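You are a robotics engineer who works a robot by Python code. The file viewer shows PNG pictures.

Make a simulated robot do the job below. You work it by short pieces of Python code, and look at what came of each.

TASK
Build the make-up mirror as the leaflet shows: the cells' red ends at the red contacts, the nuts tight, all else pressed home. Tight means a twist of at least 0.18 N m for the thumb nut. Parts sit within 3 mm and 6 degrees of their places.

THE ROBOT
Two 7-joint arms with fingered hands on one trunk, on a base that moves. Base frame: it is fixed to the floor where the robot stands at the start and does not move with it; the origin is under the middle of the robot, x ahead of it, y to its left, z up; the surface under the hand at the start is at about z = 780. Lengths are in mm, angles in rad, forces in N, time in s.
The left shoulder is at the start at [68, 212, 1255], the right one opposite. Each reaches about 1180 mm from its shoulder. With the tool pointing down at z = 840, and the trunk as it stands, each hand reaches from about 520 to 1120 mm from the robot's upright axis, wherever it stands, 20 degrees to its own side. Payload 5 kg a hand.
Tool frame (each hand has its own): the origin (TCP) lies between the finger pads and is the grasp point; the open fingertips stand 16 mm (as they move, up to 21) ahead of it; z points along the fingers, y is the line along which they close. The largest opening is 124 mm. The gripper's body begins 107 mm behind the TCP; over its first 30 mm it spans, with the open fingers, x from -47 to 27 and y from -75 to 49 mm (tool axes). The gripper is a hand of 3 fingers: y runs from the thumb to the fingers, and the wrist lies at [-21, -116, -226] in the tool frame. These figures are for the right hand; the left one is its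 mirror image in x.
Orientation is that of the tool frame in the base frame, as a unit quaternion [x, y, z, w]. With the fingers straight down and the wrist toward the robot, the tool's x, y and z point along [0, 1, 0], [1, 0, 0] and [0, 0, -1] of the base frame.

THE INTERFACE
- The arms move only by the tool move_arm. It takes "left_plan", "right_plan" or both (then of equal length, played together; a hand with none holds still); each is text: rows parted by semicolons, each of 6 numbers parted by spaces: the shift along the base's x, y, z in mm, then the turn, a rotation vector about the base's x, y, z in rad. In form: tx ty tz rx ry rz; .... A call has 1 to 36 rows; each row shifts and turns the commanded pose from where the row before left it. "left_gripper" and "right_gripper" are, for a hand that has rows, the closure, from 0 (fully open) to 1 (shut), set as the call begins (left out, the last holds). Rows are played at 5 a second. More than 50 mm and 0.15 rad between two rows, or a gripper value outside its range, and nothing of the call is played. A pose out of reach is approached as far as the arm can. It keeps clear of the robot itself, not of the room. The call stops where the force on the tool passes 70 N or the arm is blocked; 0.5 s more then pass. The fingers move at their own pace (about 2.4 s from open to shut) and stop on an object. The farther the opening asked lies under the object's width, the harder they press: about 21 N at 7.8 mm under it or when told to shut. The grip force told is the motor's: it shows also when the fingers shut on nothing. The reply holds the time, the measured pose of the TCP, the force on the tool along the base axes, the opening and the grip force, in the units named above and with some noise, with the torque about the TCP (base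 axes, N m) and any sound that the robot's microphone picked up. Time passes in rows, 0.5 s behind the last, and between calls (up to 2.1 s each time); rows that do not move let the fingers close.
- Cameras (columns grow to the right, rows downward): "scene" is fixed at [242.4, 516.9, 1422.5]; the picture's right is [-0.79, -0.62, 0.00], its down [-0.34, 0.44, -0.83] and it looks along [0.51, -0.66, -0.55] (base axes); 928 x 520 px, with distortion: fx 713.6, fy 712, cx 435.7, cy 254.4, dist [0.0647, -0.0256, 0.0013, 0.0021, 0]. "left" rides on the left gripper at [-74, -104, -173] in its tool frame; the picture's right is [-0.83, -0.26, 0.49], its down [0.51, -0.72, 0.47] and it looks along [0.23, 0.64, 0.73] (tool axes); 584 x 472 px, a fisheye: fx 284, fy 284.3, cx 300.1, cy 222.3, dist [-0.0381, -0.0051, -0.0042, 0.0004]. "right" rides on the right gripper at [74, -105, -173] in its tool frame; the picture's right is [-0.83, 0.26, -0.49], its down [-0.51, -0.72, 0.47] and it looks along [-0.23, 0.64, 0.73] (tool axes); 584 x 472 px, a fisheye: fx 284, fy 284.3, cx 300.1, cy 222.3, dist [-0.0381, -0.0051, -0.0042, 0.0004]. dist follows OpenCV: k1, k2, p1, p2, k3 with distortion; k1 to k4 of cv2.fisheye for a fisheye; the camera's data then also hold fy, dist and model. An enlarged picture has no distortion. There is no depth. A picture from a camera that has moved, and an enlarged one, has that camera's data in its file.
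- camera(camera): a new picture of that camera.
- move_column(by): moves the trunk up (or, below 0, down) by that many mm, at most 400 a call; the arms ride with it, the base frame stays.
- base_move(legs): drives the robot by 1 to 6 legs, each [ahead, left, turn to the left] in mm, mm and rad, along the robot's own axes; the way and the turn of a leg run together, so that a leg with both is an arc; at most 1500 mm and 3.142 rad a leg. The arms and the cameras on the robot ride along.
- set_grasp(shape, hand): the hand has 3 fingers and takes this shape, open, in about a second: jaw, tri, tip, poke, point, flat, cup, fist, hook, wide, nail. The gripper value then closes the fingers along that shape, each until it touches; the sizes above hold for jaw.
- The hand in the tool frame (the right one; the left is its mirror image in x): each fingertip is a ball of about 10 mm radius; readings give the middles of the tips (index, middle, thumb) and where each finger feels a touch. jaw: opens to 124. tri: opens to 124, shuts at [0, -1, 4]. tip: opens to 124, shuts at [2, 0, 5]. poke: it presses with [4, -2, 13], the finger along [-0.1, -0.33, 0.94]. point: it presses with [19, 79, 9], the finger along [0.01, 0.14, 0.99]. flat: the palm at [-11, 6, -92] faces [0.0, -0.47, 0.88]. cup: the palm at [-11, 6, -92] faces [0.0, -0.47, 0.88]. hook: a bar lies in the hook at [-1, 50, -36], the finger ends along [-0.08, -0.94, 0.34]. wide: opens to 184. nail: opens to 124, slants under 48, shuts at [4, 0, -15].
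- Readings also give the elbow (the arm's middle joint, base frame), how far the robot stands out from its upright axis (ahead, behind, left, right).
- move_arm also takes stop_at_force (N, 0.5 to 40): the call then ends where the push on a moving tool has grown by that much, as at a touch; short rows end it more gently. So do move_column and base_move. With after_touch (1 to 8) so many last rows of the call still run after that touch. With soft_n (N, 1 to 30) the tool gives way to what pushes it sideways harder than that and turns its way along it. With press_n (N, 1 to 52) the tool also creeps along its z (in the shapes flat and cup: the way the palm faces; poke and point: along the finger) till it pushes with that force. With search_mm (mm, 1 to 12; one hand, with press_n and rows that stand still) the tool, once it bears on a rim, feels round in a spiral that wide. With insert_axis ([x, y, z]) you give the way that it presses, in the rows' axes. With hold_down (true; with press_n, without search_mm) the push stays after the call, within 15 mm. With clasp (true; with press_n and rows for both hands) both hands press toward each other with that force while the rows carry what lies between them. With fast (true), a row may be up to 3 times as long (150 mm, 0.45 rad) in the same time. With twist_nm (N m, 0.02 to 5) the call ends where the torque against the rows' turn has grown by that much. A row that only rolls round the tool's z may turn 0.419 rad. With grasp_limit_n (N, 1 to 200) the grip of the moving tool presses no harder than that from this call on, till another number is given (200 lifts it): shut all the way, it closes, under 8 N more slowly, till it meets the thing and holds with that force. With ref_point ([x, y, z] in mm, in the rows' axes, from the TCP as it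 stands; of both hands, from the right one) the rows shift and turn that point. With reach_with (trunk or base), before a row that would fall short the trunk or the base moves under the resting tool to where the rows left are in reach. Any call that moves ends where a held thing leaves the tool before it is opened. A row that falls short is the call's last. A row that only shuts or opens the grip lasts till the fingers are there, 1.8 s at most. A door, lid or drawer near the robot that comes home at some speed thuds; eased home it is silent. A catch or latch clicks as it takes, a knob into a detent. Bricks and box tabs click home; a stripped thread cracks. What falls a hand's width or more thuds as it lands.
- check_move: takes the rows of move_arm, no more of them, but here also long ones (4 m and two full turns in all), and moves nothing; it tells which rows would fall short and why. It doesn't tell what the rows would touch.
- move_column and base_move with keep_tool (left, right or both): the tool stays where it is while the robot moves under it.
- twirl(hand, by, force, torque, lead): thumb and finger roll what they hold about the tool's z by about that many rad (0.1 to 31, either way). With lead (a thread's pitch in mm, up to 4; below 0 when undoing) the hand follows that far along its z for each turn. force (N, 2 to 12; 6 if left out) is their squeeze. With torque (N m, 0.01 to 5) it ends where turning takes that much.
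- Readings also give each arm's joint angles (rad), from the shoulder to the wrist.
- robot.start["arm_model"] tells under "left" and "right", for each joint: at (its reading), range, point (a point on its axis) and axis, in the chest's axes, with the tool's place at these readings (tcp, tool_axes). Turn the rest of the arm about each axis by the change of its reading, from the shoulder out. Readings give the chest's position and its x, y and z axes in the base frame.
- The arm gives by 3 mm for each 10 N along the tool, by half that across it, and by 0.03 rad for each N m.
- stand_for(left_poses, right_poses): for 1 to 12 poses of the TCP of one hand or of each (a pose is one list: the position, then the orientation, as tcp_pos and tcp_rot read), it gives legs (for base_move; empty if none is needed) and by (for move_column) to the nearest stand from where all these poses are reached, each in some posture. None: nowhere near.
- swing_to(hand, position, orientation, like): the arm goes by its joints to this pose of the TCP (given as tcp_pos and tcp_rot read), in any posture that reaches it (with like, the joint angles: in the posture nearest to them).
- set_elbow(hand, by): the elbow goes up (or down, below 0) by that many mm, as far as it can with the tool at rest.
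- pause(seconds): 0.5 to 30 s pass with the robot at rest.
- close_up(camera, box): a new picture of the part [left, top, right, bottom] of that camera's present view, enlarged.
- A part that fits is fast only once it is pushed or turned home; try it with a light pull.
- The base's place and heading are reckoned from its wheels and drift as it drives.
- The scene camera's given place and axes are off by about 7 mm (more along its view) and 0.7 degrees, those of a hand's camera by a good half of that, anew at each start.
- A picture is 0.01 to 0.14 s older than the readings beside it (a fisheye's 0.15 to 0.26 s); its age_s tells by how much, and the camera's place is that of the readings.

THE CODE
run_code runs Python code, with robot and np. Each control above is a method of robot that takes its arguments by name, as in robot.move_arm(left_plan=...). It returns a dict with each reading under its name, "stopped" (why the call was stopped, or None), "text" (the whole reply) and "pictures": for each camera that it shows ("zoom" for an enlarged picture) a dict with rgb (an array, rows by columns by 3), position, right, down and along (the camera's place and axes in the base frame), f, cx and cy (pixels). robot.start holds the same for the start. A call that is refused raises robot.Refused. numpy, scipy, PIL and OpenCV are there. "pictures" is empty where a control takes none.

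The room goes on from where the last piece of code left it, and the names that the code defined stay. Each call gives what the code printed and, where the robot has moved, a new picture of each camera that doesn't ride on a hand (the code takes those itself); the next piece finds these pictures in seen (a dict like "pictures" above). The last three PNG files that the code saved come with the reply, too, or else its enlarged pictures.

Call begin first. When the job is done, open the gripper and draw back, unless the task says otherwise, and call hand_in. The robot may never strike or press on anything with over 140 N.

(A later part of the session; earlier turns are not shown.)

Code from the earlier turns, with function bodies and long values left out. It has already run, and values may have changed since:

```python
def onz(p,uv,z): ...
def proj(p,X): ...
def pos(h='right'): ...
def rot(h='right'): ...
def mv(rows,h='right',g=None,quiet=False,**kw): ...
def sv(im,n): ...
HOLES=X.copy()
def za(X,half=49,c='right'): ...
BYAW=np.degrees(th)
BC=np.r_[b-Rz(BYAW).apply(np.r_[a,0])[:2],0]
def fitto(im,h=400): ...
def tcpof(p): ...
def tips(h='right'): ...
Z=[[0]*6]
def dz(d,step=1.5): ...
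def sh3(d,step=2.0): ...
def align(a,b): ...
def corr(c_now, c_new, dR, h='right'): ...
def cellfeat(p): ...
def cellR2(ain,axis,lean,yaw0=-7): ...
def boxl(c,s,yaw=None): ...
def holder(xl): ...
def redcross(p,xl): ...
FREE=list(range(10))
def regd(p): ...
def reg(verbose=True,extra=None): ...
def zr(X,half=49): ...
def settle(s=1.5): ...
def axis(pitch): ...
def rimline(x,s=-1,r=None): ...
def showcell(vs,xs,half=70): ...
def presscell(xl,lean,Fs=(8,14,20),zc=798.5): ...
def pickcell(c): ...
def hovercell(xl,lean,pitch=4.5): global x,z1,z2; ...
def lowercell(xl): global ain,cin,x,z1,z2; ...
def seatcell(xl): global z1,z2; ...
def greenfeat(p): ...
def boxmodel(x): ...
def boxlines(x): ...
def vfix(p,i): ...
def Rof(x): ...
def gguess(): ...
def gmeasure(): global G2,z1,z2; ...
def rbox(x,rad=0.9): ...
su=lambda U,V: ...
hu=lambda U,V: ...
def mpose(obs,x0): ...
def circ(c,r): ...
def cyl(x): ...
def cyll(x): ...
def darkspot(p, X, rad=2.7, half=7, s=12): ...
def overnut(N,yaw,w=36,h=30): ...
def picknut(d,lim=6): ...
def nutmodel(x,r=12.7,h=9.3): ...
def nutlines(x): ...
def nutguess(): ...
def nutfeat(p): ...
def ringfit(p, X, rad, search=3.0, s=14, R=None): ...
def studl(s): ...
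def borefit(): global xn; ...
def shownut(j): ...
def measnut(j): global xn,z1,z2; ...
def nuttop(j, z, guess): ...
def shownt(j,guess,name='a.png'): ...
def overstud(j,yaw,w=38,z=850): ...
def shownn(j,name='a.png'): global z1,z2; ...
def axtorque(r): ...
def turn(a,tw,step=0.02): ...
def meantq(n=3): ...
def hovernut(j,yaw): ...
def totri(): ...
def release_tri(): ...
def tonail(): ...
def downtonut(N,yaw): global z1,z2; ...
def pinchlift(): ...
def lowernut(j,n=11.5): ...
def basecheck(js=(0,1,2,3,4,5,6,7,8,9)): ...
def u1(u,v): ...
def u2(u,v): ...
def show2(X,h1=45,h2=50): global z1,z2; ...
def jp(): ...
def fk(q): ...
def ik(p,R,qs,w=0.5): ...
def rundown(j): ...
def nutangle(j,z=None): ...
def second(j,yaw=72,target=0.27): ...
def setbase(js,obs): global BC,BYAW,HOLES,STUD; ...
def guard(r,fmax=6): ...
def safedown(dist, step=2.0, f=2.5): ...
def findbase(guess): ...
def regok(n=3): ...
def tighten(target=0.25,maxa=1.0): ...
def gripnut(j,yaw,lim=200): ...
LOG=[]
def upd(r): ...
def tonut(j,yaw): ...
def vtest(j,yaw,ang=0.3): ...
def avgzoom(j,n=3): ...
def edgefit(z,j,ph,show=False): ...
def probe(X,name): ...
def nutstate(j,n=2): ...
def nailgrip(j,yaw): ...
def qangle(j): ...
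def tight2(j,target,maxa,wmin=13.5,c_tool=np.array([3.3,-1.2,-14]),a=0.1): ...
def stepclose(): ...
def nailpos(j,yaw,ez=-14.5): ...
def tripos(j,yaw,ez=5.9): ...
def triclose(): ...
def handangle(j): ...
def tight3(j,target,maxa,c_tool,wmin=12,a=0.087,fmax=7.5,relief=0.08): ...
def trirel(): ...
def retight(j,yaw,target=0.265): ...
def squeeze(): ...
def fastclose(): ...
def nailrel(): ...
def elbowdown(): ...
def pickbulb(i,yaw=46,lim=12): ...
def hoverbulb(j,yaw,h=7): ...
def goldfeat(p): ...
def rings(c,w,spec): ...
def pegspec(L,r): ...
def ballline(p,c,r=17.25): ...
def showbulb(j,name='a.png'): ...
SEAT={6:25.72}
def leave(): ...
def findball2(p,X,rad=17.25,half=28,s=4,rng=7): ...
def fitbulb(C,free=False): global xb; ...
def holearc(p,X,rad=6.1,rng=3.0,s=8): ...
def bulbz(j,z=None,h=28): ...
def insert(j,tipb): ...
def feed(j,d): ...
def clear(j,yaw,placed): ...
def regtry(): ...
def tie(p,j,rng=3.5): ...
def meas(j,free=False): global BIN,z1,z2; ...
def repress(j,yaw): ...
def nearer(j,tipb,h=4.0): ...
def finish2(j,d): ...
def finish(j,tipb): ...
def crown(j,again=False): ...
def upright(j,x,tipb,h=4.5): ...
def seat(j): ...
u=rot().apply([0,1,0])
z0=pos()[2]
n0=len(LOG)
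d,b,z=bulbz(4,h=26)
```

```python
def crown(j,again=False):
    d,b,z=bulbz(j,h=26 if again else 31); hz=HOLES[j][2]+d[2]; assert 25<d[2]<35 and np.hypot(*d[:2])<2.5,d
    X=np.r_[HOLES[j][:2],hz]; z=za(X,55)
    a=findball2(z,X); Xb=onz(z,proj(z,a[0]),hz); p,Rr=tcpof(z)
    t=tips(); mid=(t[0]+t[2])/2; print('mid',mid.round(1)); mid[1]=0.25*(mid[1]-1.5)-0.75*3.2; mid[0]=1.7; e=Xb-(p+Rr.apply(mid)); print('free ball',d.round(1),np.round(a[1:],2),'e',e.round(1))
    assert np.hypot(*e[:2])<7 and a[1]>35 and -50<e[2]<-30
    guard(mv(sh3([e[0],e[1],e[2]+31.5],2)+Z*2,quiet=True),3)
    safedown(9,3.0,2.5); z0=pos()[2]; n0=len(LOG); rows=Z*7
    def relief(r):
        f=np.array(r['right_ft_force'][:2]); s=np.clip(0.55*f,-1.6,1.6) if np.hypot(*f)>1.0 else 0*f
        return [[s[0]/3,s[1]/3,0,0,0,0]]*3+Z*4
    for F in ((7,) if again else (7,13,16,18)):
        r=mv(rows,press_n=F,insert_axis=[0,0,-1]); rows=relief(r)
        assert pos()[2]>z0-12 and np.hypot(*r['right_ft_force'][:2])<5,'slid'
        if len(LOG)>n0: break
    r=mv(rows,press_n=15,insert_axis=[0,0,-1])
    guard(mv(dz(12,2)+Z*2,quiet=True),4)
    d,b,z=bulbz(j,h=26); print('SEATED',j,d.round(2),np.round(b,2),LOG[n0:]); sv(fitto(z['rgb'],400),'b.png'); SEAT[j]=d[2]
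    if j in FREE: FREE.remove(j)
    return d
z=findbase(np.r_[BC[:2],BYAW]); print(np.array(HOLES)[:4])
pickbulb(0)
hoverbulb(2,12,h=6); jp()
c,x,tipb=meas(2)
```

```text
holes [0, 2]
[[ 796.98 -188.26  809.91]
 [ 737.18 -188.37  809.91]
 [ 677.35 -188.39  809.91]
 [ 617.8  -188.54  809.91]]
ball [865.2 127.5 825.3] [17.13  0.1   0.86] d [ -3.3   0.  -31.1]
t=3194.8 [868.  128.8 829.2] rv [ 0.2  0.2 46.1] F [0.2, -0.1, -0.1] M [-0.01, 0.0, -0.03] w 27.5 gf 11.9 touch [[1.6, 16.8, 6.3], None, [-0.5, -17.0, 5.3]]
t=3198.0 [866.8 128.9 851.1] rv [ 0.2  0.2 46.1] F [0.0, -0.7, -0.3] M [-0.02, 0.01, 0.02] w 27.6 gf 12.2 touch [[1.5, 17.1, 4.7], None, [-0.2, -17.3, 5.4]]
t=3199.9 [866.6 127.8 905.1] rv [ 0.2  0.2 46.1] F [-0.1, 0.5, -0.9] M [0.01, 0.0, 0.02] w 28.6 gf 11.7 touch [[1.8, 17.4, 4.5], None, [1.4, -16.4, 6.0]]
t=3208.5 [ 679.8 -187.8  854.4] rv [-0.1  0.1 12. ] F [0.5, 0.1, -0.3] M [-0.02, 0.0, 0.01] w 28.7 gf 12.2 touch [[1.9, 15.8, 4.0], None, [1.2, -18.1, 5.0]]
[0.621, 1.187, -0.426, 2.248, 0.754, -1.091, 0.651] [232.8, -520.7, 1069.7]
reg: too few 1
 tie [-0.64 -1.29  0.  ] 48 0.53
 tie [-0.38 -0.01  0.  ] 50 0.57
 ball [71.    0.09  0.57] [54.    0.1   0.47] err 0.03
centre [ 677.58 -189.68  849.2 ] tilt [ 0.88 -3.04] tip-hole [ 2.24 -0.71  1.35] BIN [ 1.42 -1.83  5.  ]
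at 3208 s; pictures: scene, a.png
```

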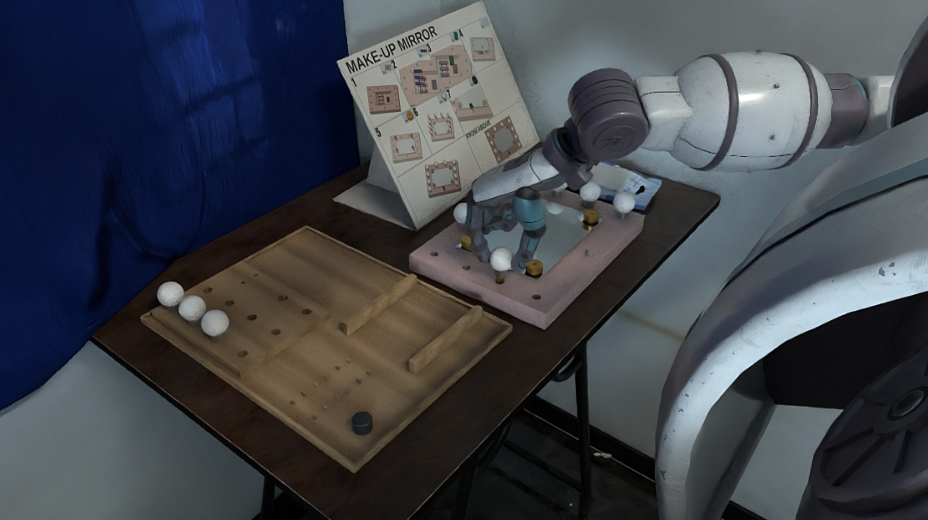

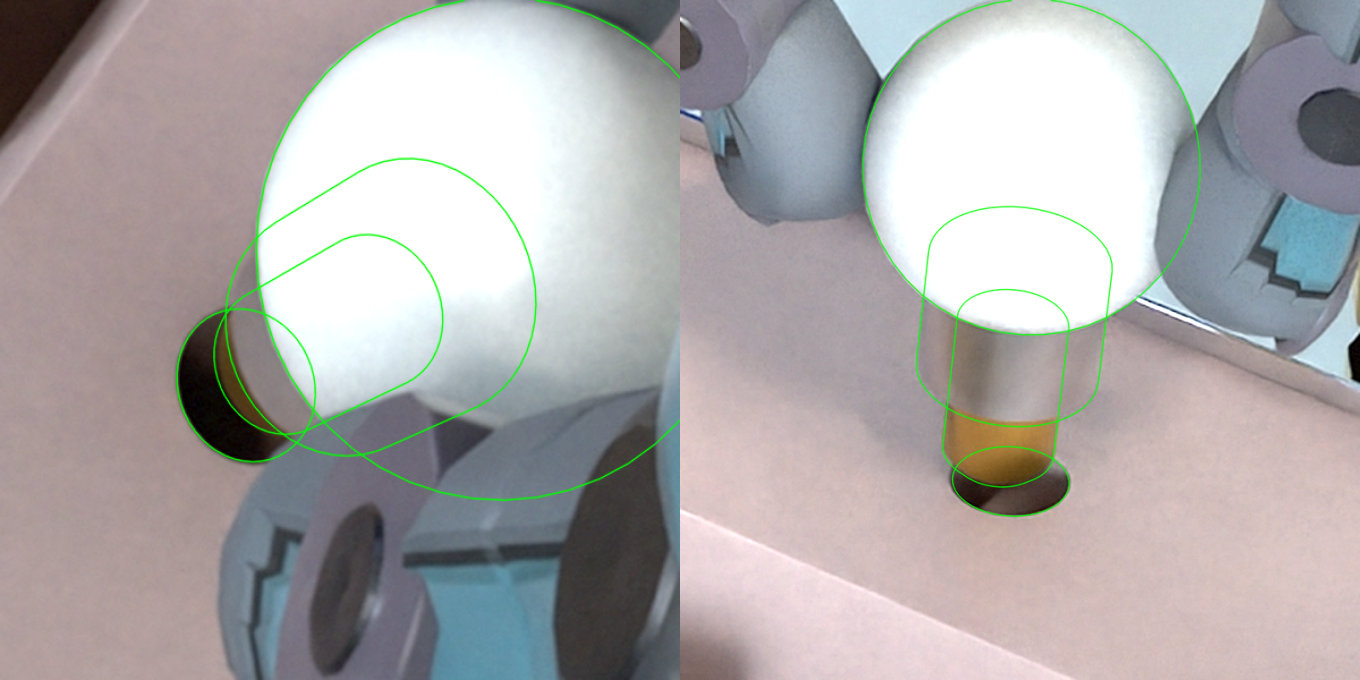

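```python
c,x,tipb=upright(2,x,tipb,h=4.0)
```

```text
reg: too few 1
 tie [ 0.09 -2.15  0.  ] 46 0.52
 tie [-0.35  0.05  0.  ] 51 0.56
 ball [69.    0.12  0.54] [50.    0.05  0.48] err 0.03
centre [ 677.29 -187.95  853.56] tilt [0.29 0.36] tip-hole [-0.3   0.62  6.1 ] BIN [ 2.1  -1.62  6.29]
at 3211 s; pictures: scene, a.png
```

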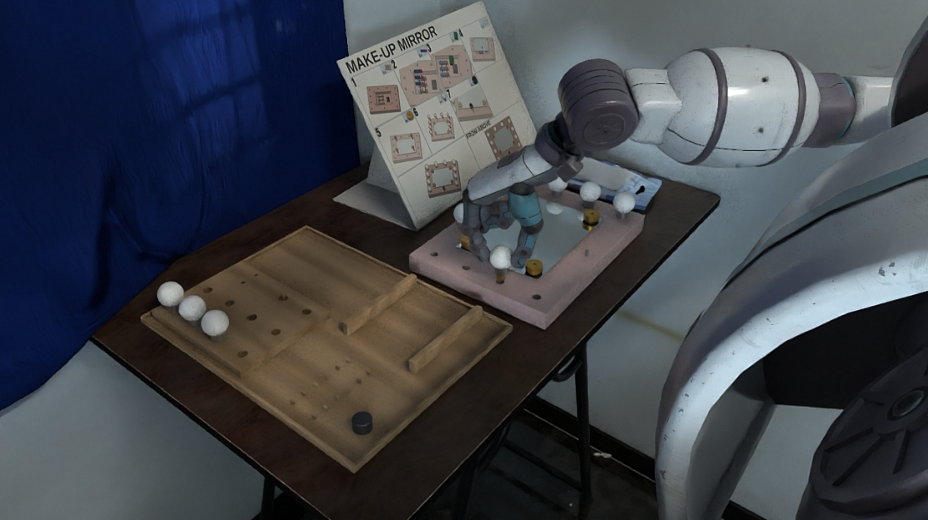

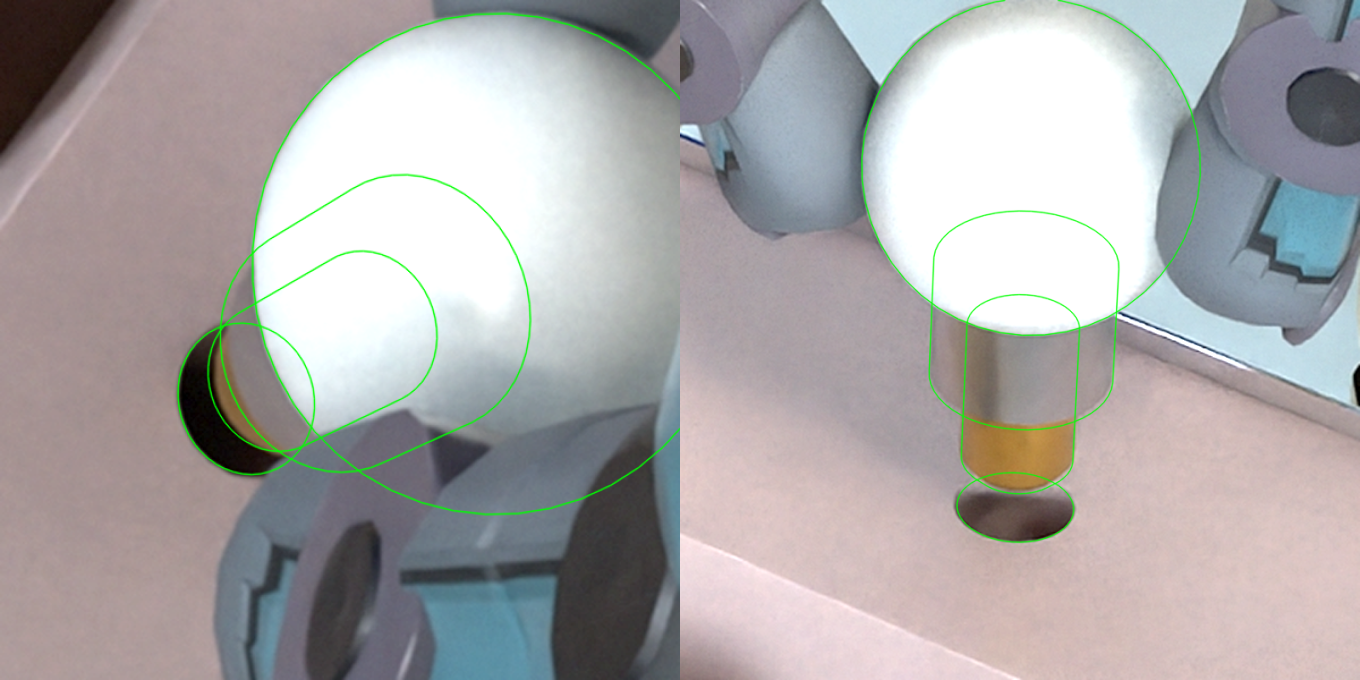

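```python
finish(2,tipb)
```

```text
t=3215.3 [ 680.2 -187.7  848.8] rv [-0.6  3.2 11.9] F [-0.5, -0.3, 0.4] M [-0.02, 0.01, -0.05] w 28.9 gf 11.7 touch [[1.9, 17.2, 4.3], None, [0.4, -18.3, 5.2]]
    >> stopped in row 5 (right hand): the force on the tool changed by as much as was asked
bulb over hole [-0.19 -0.12 34.07] [58.    0.08  0.5 ]
t=3217.0 [ 679.4 -187.3  845.8] rv [-0.6  3.3 11.9] F [-0.8, 0.1, 2.5] M [-0.04, 0.09, -0.01] w 29.5 gf 11.9 touch [[2.3, 16.5, 3.0], None, [1.6, -18.2, 4.9]]
bulb over hole [-0.05 -0.03 32.79] [57.    0.06  0.49]
mid [ 2.  -3.6  4.5]
free ball [-0.3 -0.2 32.6] [82.    0.08  0.67] e [ -0.1  -1.1 -38.5]
t=3232.9 [ 680.5 -188.3  871.9] rv [-0.1 -0.1 11.9] F [-1.2, 0.0, 0.8] M [0.0, 0.03, -0.01] w 0.1 gf 11.7 touch None
    >> stopped in row 5 (right hand): the force on the tool changed by as much as was asked
t=3234.7 [ 679.9 -187.7  870.9] rv [-0.1 -0.2 11.9] F [-0.3, 0.4, 6.6] M [0.03, 0.04, -0.02] w 0.1 gf 11.9 touch None
   SOUND 3236.6 heard: snap
t=3236.6 [ 680.9 -188.1  866. ] rv [-0.1 -0.2 11.8] F [0.0, 0.2, 12.5] M [0.03, 0.02, -0.02] w 0.1 gf 9.0 touch [[2.3, 1.2, 8.6], None, [-0.6, -6.2, 9.1]]
    >> heard: snap
t=3238.2 [ 681.1 -188.4  866. ] rv [-0.1 -0.4 11.9] F [0.8, 0.0, 16.4] M [0.02, 0.02, 0.01] w 0.1 gf 4.8 touch [[2.3, 2.9, 10.5], None, [1.1, -6.6, 8.2]]
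SEATED 2 [-0.19 -0.11 26.  ] [58.    0.11  0.56] [(3236.6, 'heard: snap')]
[0.637, 1.189, -0.408, 2.265, 0.775, -1.122, 0.651] [232.3, -521.4, 1070.2]
t=3242.2 [ 679.7 -188.6  876.3] rv [-0.2  0.1 11.9] F [0.6, 0.3, -0.3] M [0.0, 0.01, -0.03] w 0.1 gf 12.3 touch None
[0.946, 1.044, -0.487, 2.073, 1.068, -1.203, 0.202] [317.1, -487.7, 1045.8]
at 3245 s; pictures: scene, b.png
```

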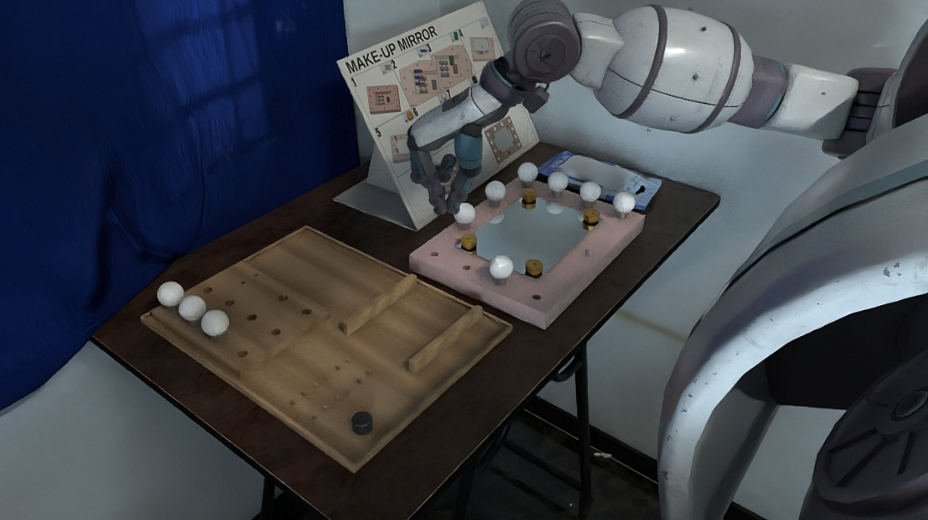

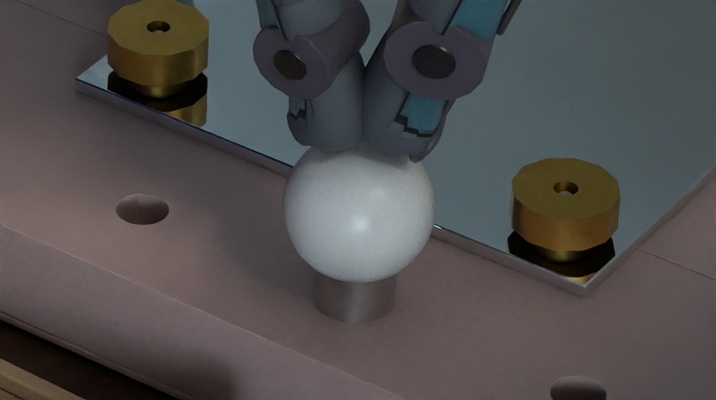

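```python
BIN=np.array([1.8,-2.2,4.0])
pickbulb(1)
hoverbulb(0,5,h=7); jp()
c,x,tipb=meas(0)
if np.hypot(*x[:2])>2.5: c,x,tipb=upright(0,x,tipb,h=4.0)
elif np.hypot(*(tipb-HOLES[0])[:2])>2.5 and tipb[2]-HOLES[0][2]>5: c,x,tipb=nearer(0,tipb)
```

```text
ball [915.5 124.6 825.3] [17.21  0.09  0.88] d [ -0.5   2.3 -31.2]
t=3263.0 [916.8 126.5 829.4] rv [ 0.2 -0.2 45.6] F [0.1, -1.2, -0.2] M [-0.02, -0.01, -0.02] w 32.5 gf 12.6 touch [[1.3, 17.5, 4.8], None, [0.0, -16.8, 5.1]]
t=3266.1 [919.  128.1 848.7] rv [ 0.1 -0.2 45.6] F [-0.1, 0.0, 0.6] M [-0.02, -0.04, 0.0] w 32.5 gf 11.9 touch [[1.5, 18.2, 5.0], None, [-0.1, -17.2, 4.4]]
t=3268.0 [917.  126.9 904.8] rv [ 0.1 -0.2 45.6] F [0.3, -0.1, 0.3] M [0.02, -0.02, 0.03] w 32.5 gf 12.4 touch [[0.6, 18.0, 5.5], None, [-0.6, -17.0, 5.4]]
t=3276.8 [ 801.9 -192.4  858.3] rv [0.  0.  4.9] F [0.4, -0.1, -0.1] M [0.0, 0.02, -0.01] w 32.2 gf 11.3 touch [[2.1, 17.7, 4.9], None, [-0.2, -16.0, 5.7]]
[0.888, 0.949, -0.513, 1.986, 0.712, -1.244, 0.583] [321.5, -461.9, 1004.9]
reg: too few 1
 tie [ 0.03 -0.09  0.  ] 71 0.68
 tie [-0.35  0.19  0.  ] 59 0.53
 ball [74.    0.12  0.61] [80.    0.12  0.62] err 0.06
centre [ 798.81 -193.65  852.27] tilt [-0.11 -1.48] tip-hole [ 2.82 -5.47  4.37] BIN [ 0.44 -1.28  5.15]
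at 3277 s; pictures: scene, a.png
```

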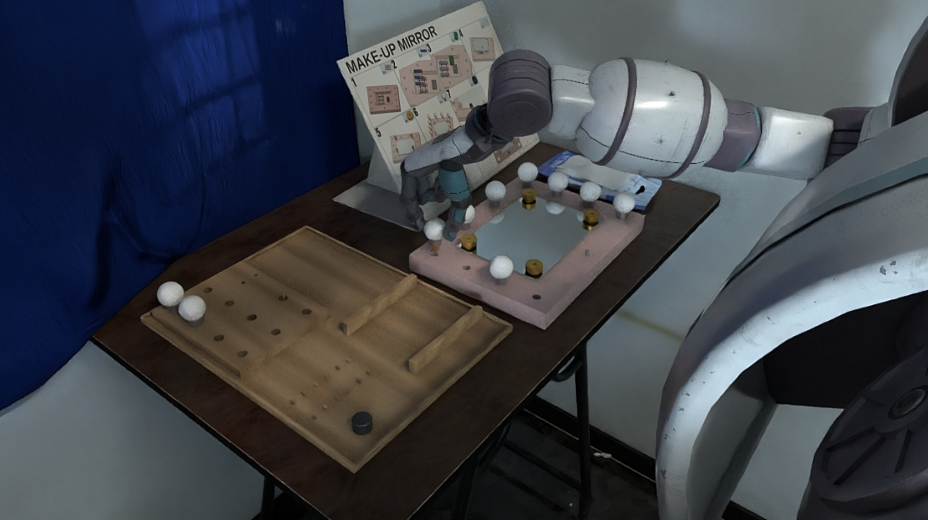

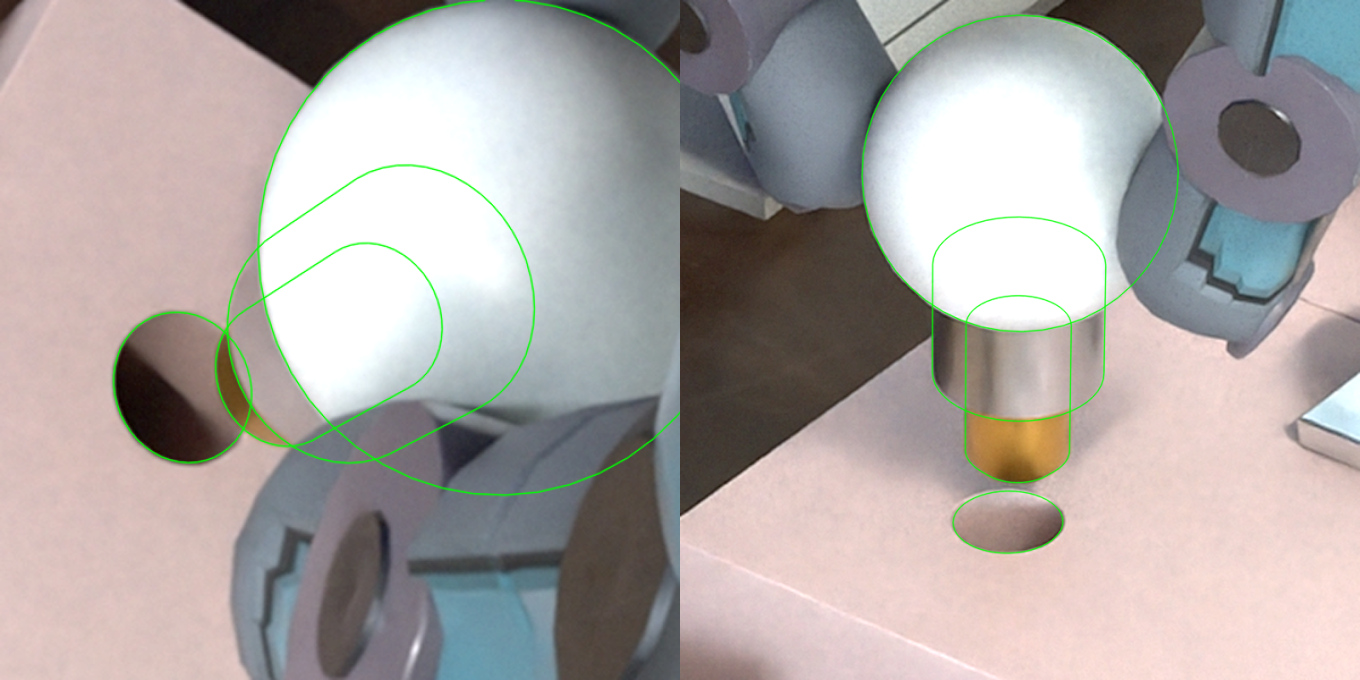

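```python
e=tipb-HOLES[0]; guard(mv(sh3([-e[0],-e[1],0.5],1.0)+Z*3,quiet=True),2.5); settle(0.8)
c,x,tipb=meas(0)
```

```text
reg: too few 1
 tie [ 0.03 -1.13  0.  ] 50 0.5
 tie [-0.38  0.15  0.  ] 53 0.56
 ball [67.    0.15  0.61] [83.    0.1   0.67] err 0.19
centre [ 795.65 -188.27  852.41] tilt [ 0.8  -0.48] tip-hole [-1.01  0.52  4.63] BIN [ 0.91 -0.27  6.88]
at 3280 s; pictures: scene, a.png
```

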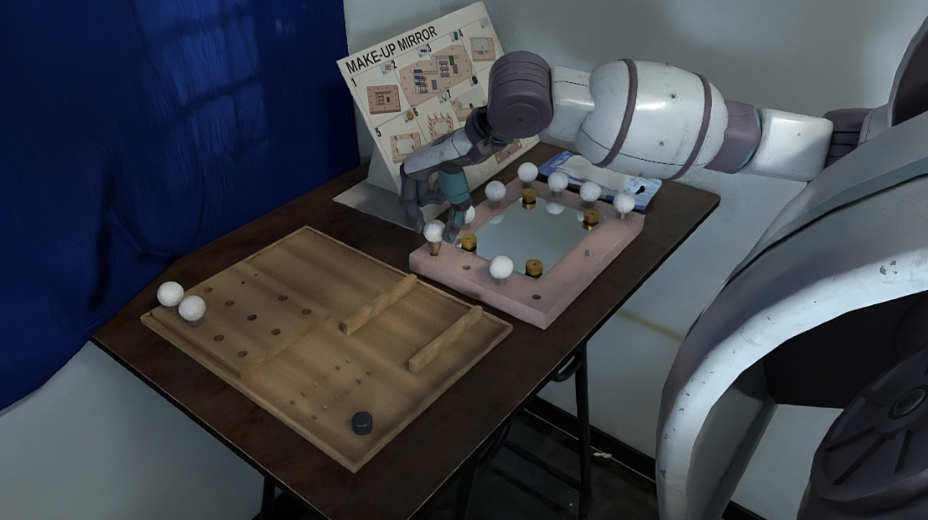

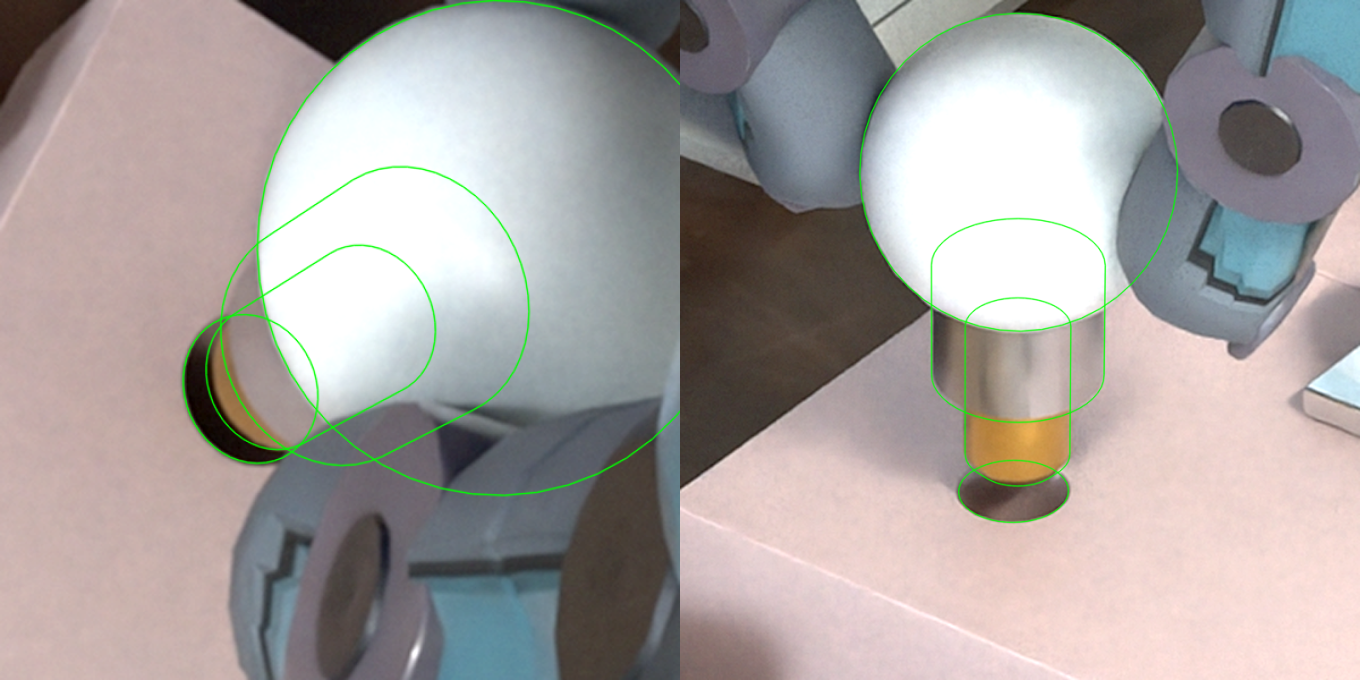

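```python
finish(0,tipb+[0.2,-0.2,0])
```

```text
t=3284.8 [ 796.8 -188.3  848.7] rv [0.2 0.2 4.8] F [-0.8, 0.4, 2.9] M [0.01, 0.0, -0.03] w 32.0 gf 12.1 touch [[1.2, 17.9, 4.5], None, [0.2, -15.9, 4.8]]
bulb over hole [-0.61 -0.48 33.62] [96.    0.11  0.78]
t=3286.7 [ 797.6 -186.6  846.7] rv [0.1 0.2 4.8] F [-1.6, 0.1, 3.4] M [-0.03, 0.03, 0.01] w 31.8 gf 11.7 touch [[1.3, 17.5, 4.5], None, [0.2, -17.2, 4.9]]
bulb over hole [-0.21 -0.16 31.57] [94.    0.1   0.76]
mid [0.7 0.8 3.8]
free ball [-0.1 -0.1 31.3] [80.    0.12  0.69] e [  0.2  -1.7 -41.1]
t=3299.9 [ 798.5 -188.8  872.6] rv [0.2 0.  4.8] F [0.5, 0.0, 2.1] M [0.02, 0.04, 0.01] w 0.2 gf 7.7 touch None
    >> stopped in row 4 (right hand): the force on the tool changed by as much as was asked
t=3301.6 [ 796.5 -188.3  870.8] rv [ 0.  -0.2  4.8] F [0.1, 0.8, 6.7] M [-0.01, -0.03, 0.02] w 0.2 gf 5.3 touch None
   SOUND 3303.3 heard: snap
t=3303.3 [ 798.2 -188.2  866.4] rv [ 0.  -0.2  4.8] F [0.4, -0.6, 12.9] M [0.02, 0.04, -0.04] w 0.2 gf 4.7 touch None
    >> heard: snap
t=3304.9 [ 798.4 -188.4  866.2] rv [ 0.  -0.2  4.8] F [0.8, -0.9, 14.6] M [0.05, 0.02, -0.01] w 0.2 gf 4.9 touch [[1.8, 3.1, 8.8], None, None]
SEATED 0 [-0.34 -0.27 25.7 ] [93.    0.08  0.76] [(3303.3, 'heard: snap')]
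[0.897, 0.946, -0.501, 2.007, 0.717, -1.276, 0.586] [324.9, -459.1, 1003.1]
t=3308.2 [ 798.7 -188.7  878.2] rv [0.2 0.2 4.9] F [0.7, -0.3, 0.3] M [0.0, -0.01, 0.01] w 0.2 gf 12.2 touch None
[0.934, 1.019, -0.475, 2.087, 0.998, -1.243, 0.278] [318.9, -481.5, 1037.2]
at 3310 s; pictures: scene, b.png
```

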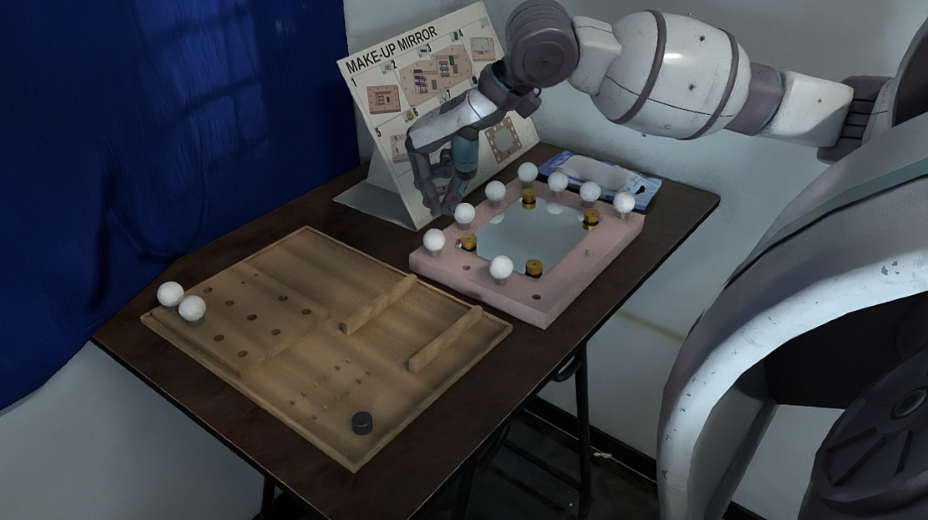

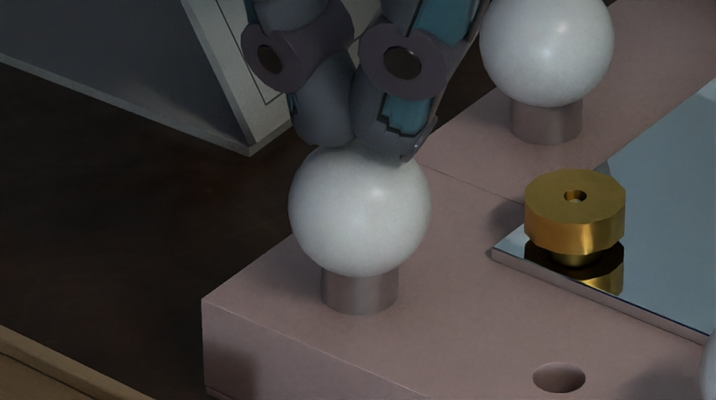

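```python
pickbulb(2)
hoverbulb(1,60,h=8); jp()
def prep(j):
    c,x,tipb=meas(j)
    if np.hypot(*x[:2])>2.5: c,x,tipb=upright(j,x,tipb,h=4.0)
    elif np.hypot(*(tipb-HOLES[j])[:2])>2.5: c,x,tipb=nearer(j,tipb,min(4.0,tipb[2]-HOLES[j][2]))
    return c,x,tipb
c,x,tipb=prep(1)
```

```text
ball [965.4 124.8 825.3] [17.22  0.08  0.89] d [  2.3   2.2 -30.6]
t=3326.7 [968.  123.  827.2] rv [ 0.   0.  46.1] F [-0.9, 0.0, -0.5] M [-0.01, -0.02, -0.03] w 29.5 gf 12.5 touch [[2.3, 16.9, 3.2], None, [0.1, -16.4, 3.7]]
t=3329.9 [967.  122.4 847.8] rv [ 0.1 -0.1 46.1] F [0.6, 0.1, -0.2] M [0.01, 0.03, 0.01] w 29.0 gf 12.0 touch [[1.5, 16.5, 2.9], None, [-0.2, -16.9, 3.6]]
t=3331.8 [967.2 120.9 904.3] rv [ 0.   0.  46.1] F [-0.1, 0.5, 0.1] M [0.0, 0.03, -0.01] w 29.0 gf 12.8 touch [[1.6, 16.2, 3.3], None, [1.1, -16.6, 3.3]]
t=3340.5 [ 739.9 -187.8  861. ] rv [-0.1 -0.1 59.6] F [-0.2, 0.2, -0.5] M [-0.02, 0.0, 0.0] w 28.9 gf 12.1 touch [[1.6, 16.7, 2.9], None, [0.4, -16.4, 2.8]]
[0.881, 1.045, -0.483, 1.89, 1.454, -1.161, -0.567] [307.3, -487.7, 1038.3]
reg: too few 1
 tie [ 0.21 -2.29  0.  ] 73 0.75
 tie [-0.33  0.12  0.  ] 78 0.62
 ball [82.    0.11  0.65] [89.    0.1   0.73] err 0.03
centre [ 738.06 -186.25  859.78] tilt [ 0.88 -1.29] tip-hole [ 1.74  2.71 11.89] BIN [3.67 0.5  2.4 ]
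reg: too few 1
 tie [-0.56 -2.24  0.  ] 47 0.52
 tie [-0.37  0.13  0.  ] 53 0.56
 ball [71.    0.1   0.62] [86.    0.09  0.69] err 0.01
centre [ 735.48 -188.93  851.54] tilt [ 1.4  -0.84] tip-hole [-1.14  0.37  3.64] BIN [2.87 1.09 2.8 ]
at 3344 s; pictures: scene, a.png
```

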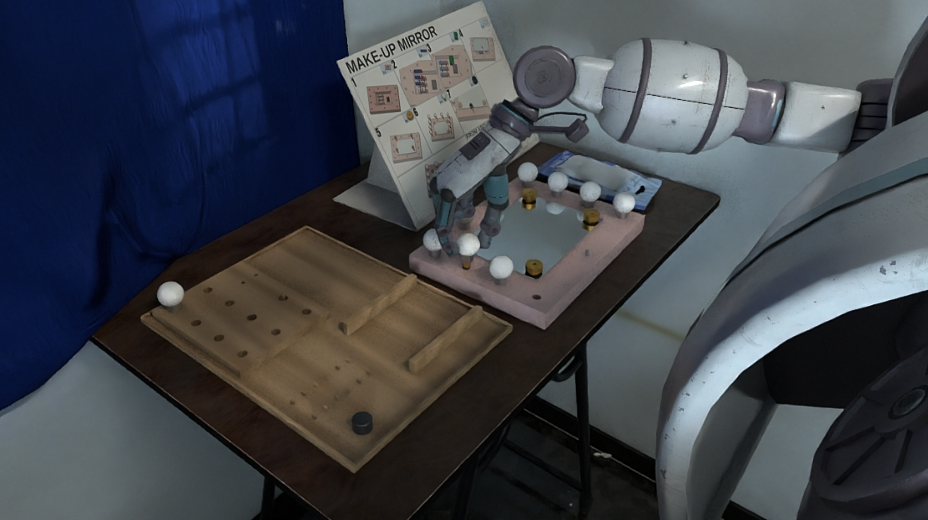

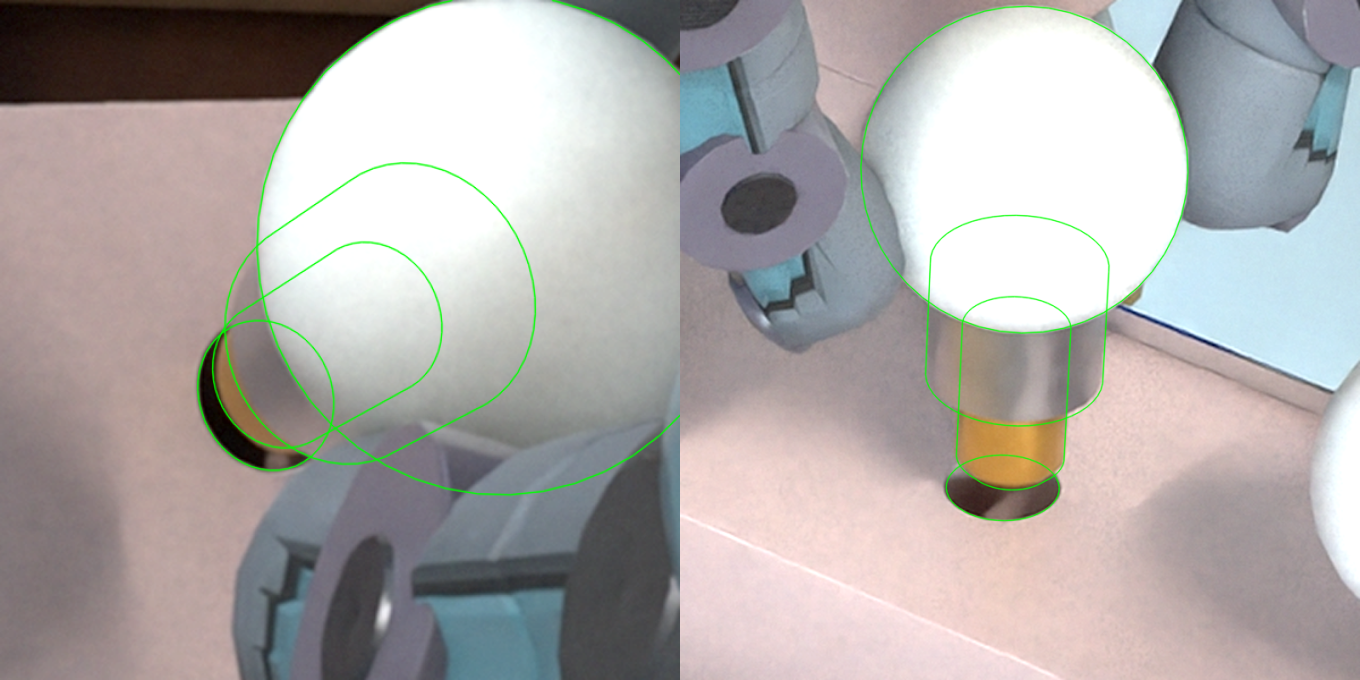

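```python
finish(1,tipb+[-0.3,0,0])
```

```text
t=3347.5 [ 740.3 -191.2  850.1] rv [ 0.  -0.2 60.1] F [-1.1, -0.4, -1.0] M [0.02, 0.01, -0.01] w 29.0 gf 11.9 touch [[2.4, 17.1, 2.8], None, [-0.1, -16.5, 2.1]]
    >> stopped in row 3 (right hand): the force on the tool changed by as much as was asked
bulb over hole [-1.47 -1.02 38.49] [86.    0.1   0.74]
Traceback (most recent call last):
  File "code246", line 1, in <module>
    finish(1,tipb+[-0.3,0,0])
    ~~~~~~^^^^^^^^^^^^^^^^^^^
  File "code232", line 8, in finish
    d=insert(j,tipb); assert d[2]<36.6,'not in'
                             ^^^^^^^^^
AssertionError: not in
at 3348 s; pictures: scene, b.png
```

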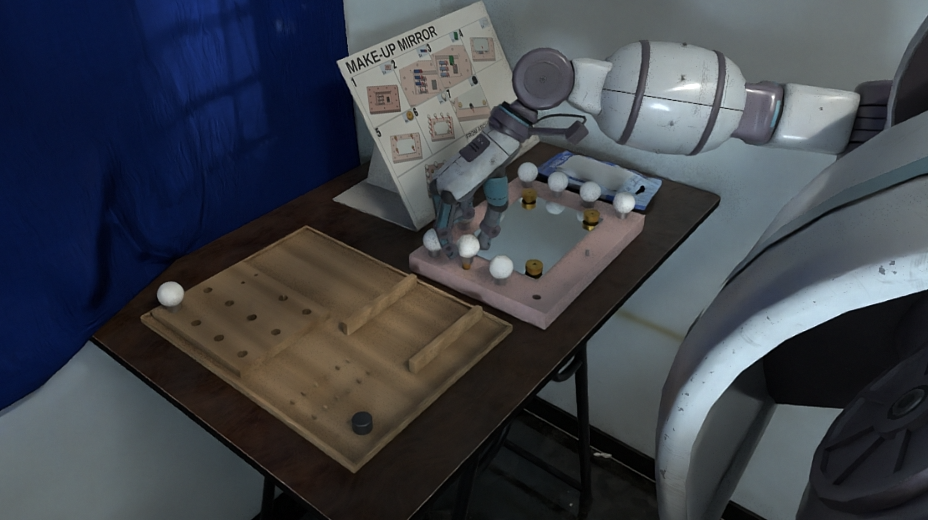

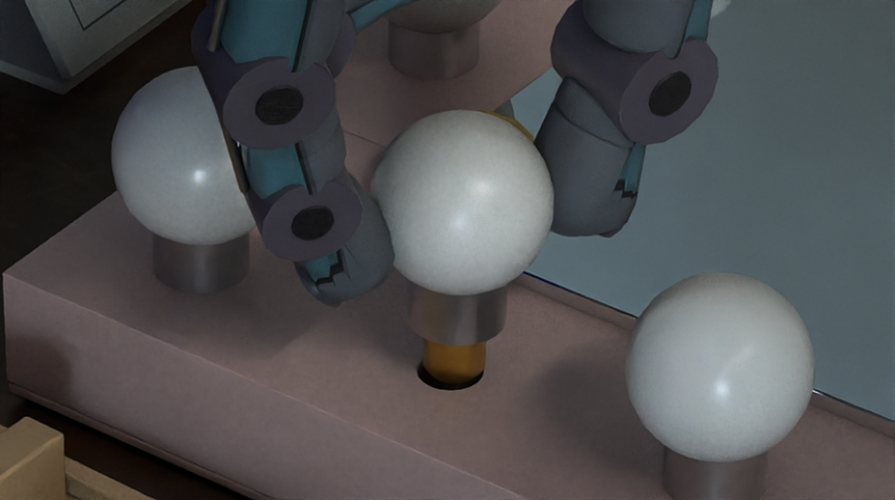

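```python
c,x,tipb=meas(1)
e=tipb-HOLES[1]
guard(mv(sh3([-e[0],-e[1],0],0.6)+Z*3),3)
safedown(6,3.0,2.5)
d,b,z=bulbz(1,h=33); print(d.round(2),np.round(b,2)); sv(fitto(z['rgb'],500),'b.png')
```

```text
reg: too few 1
 tie [-0.72 -2.93  0.  ] 30 0.32
 tie [-0.31  0.29  0.  ] 48 0.54
 ball [67.    0.09  0.59] [87.    0.09  0.73] err 0.05
centre [ 736.61 -190.39  847.79] tilt [ 1.98 -0.25] tip-hole [-0.4  -0.71 -0.11] BIN [3.4  1.01 1.45]
t=3348.6 [ 740.4 -191.2  850.1] rv [ 0.  -0.2 60.1] F [0.0, 0.3, -0.8] M [-0.05, -0.02, -0.01] w 29.0 gf 11.8 touch [[2.2, 17.3, 2.2], None, [-0.1, -16.9, 1.9]]
t=3351.0 [ 740.4 -190.1  844.3] rv [ 0.  -0.2 60.1] F [-0.6, -0.9, 2.9] M [0.02, 0.05, 0.0] w 29.0 gf 11.6 touch [[1.8, 17.7, 2.9], None, [0.1, -16.3, 2.5]]
[-0.77 -0.53 34.32] [91.    0.08  0.76]
at 3351 s; pictures: scene, a.png, b.png
```

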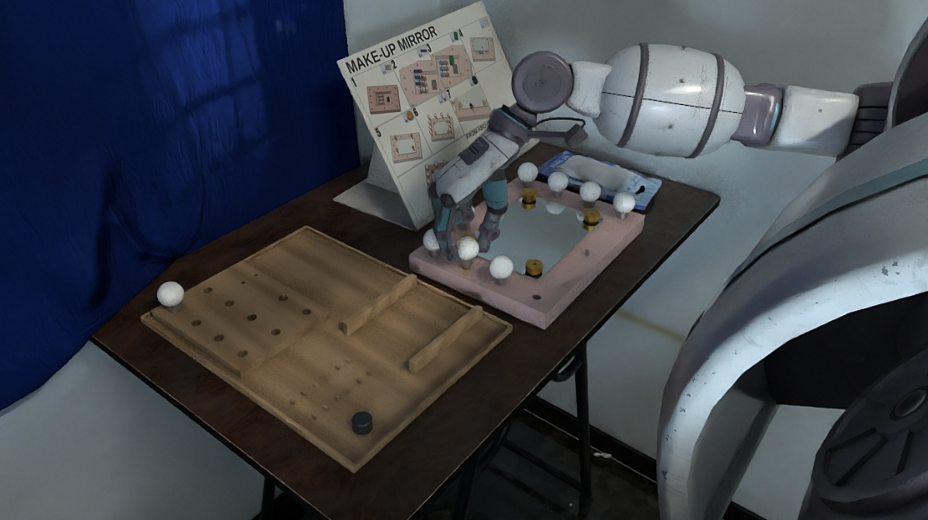

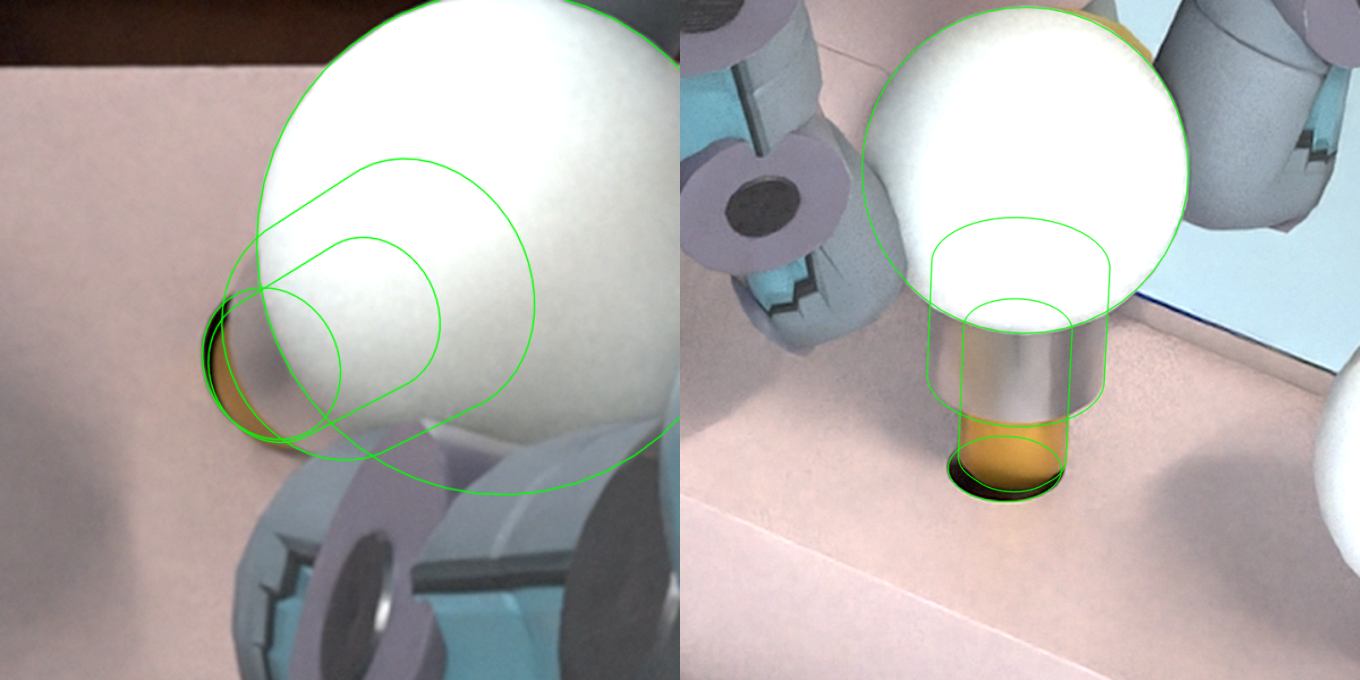

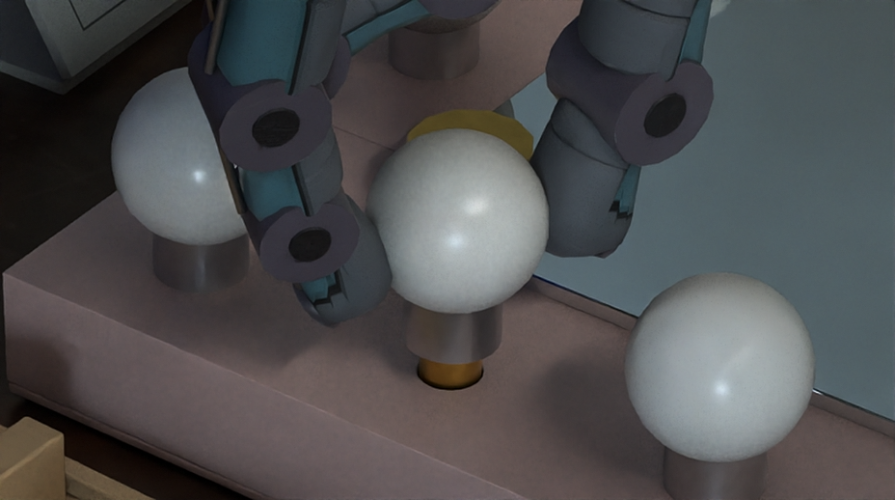

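```python
finish2(1,d)
```

```text
t=3352.8 [ 739.  -191.6  844.2] rv [ 0.  -0.2 60.1] F [-0.6, -0.3, 3.4] M [0.0, 0.03, -0.01] w 28.9 gf 12.0 touch [[2.3, 17.6, 2.9], None, [1.2, -17.3, 1.8]]
bulb over hole [-1.06 -0.73 32.49] [98.    0.09  0.78]
mid [ 2.3 -2.2  5. ]
free ball [-1.1 -0.8 32.5] [67.    0.13  0.64] e [  1.1   1.2 -35.8]
t=3368.1 [ 742.5 -188.3  873.2] rv [ 0.  -0.2 60.1] F [-0.2, -0.7, 2.1] M [-0.01, 0.01, -0.01] w 0.0 gf 12.2 touch None
    >> stopped in row 5 (right hand): the force on the tool changed by as much as was asked
t=3369.6 [ 742.5 -189.3  870. ] rv [ 0.1 -0.3 60.1] F [-0.2, -0.2, 6.3] M [-0.01, -0.02, 0.03] w 0.0 gf 12.1 touch [[2.7, 2.2, 9.0], None, [1.0, -5.4, 9.1]]
   SOUND 3371.3 heard: snap
t=3371.3 [ 742.1 -188.3  865.4] rv [ 0.1 -0.3 60.2] F [1.1, 0.4, 11.5] M [-0.02, 0.02, -0.01] w 0.0 gf 11.8 touch [[2.5, 3.1, 10.0], None, [1.9, -4.6, 9.8]]
    >> heard: snap
t=3372.8 [ 742.6 -187.9  865.2] rv [ 0.1 -0.3 60.1] F [-1.0, 1.5, 13.2] M [-0.03, 0.04, -0.02] w 0.0 gf 5.1 touch [None, None, [1.1, -5.5, 9.9]]
SEATED 1 [-0.17 -0.12 26.13] [86.    0.13  0.77] [(3371.3, 'heard: snap')]
[0.892, 1.044, -0.473, 1.888, 1.466, -1.18, -0.576] [307.7, -488.6, 1036.5]
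t=3376.1 [ 743.8 -189.5  878.2] rv [ 0.1 -0.1 60.1] F [0.1, -0.7, -0.2] M [0.0, -0.03, -0.01] w 0.0 gf 12.2 touch None
[0.998, 1.007, -0.487, 1.946, 1.374, -1.244, -0.333] [335.3, -479.1, 1037.9]
at 3378 s; pictures: scene, b.png
```

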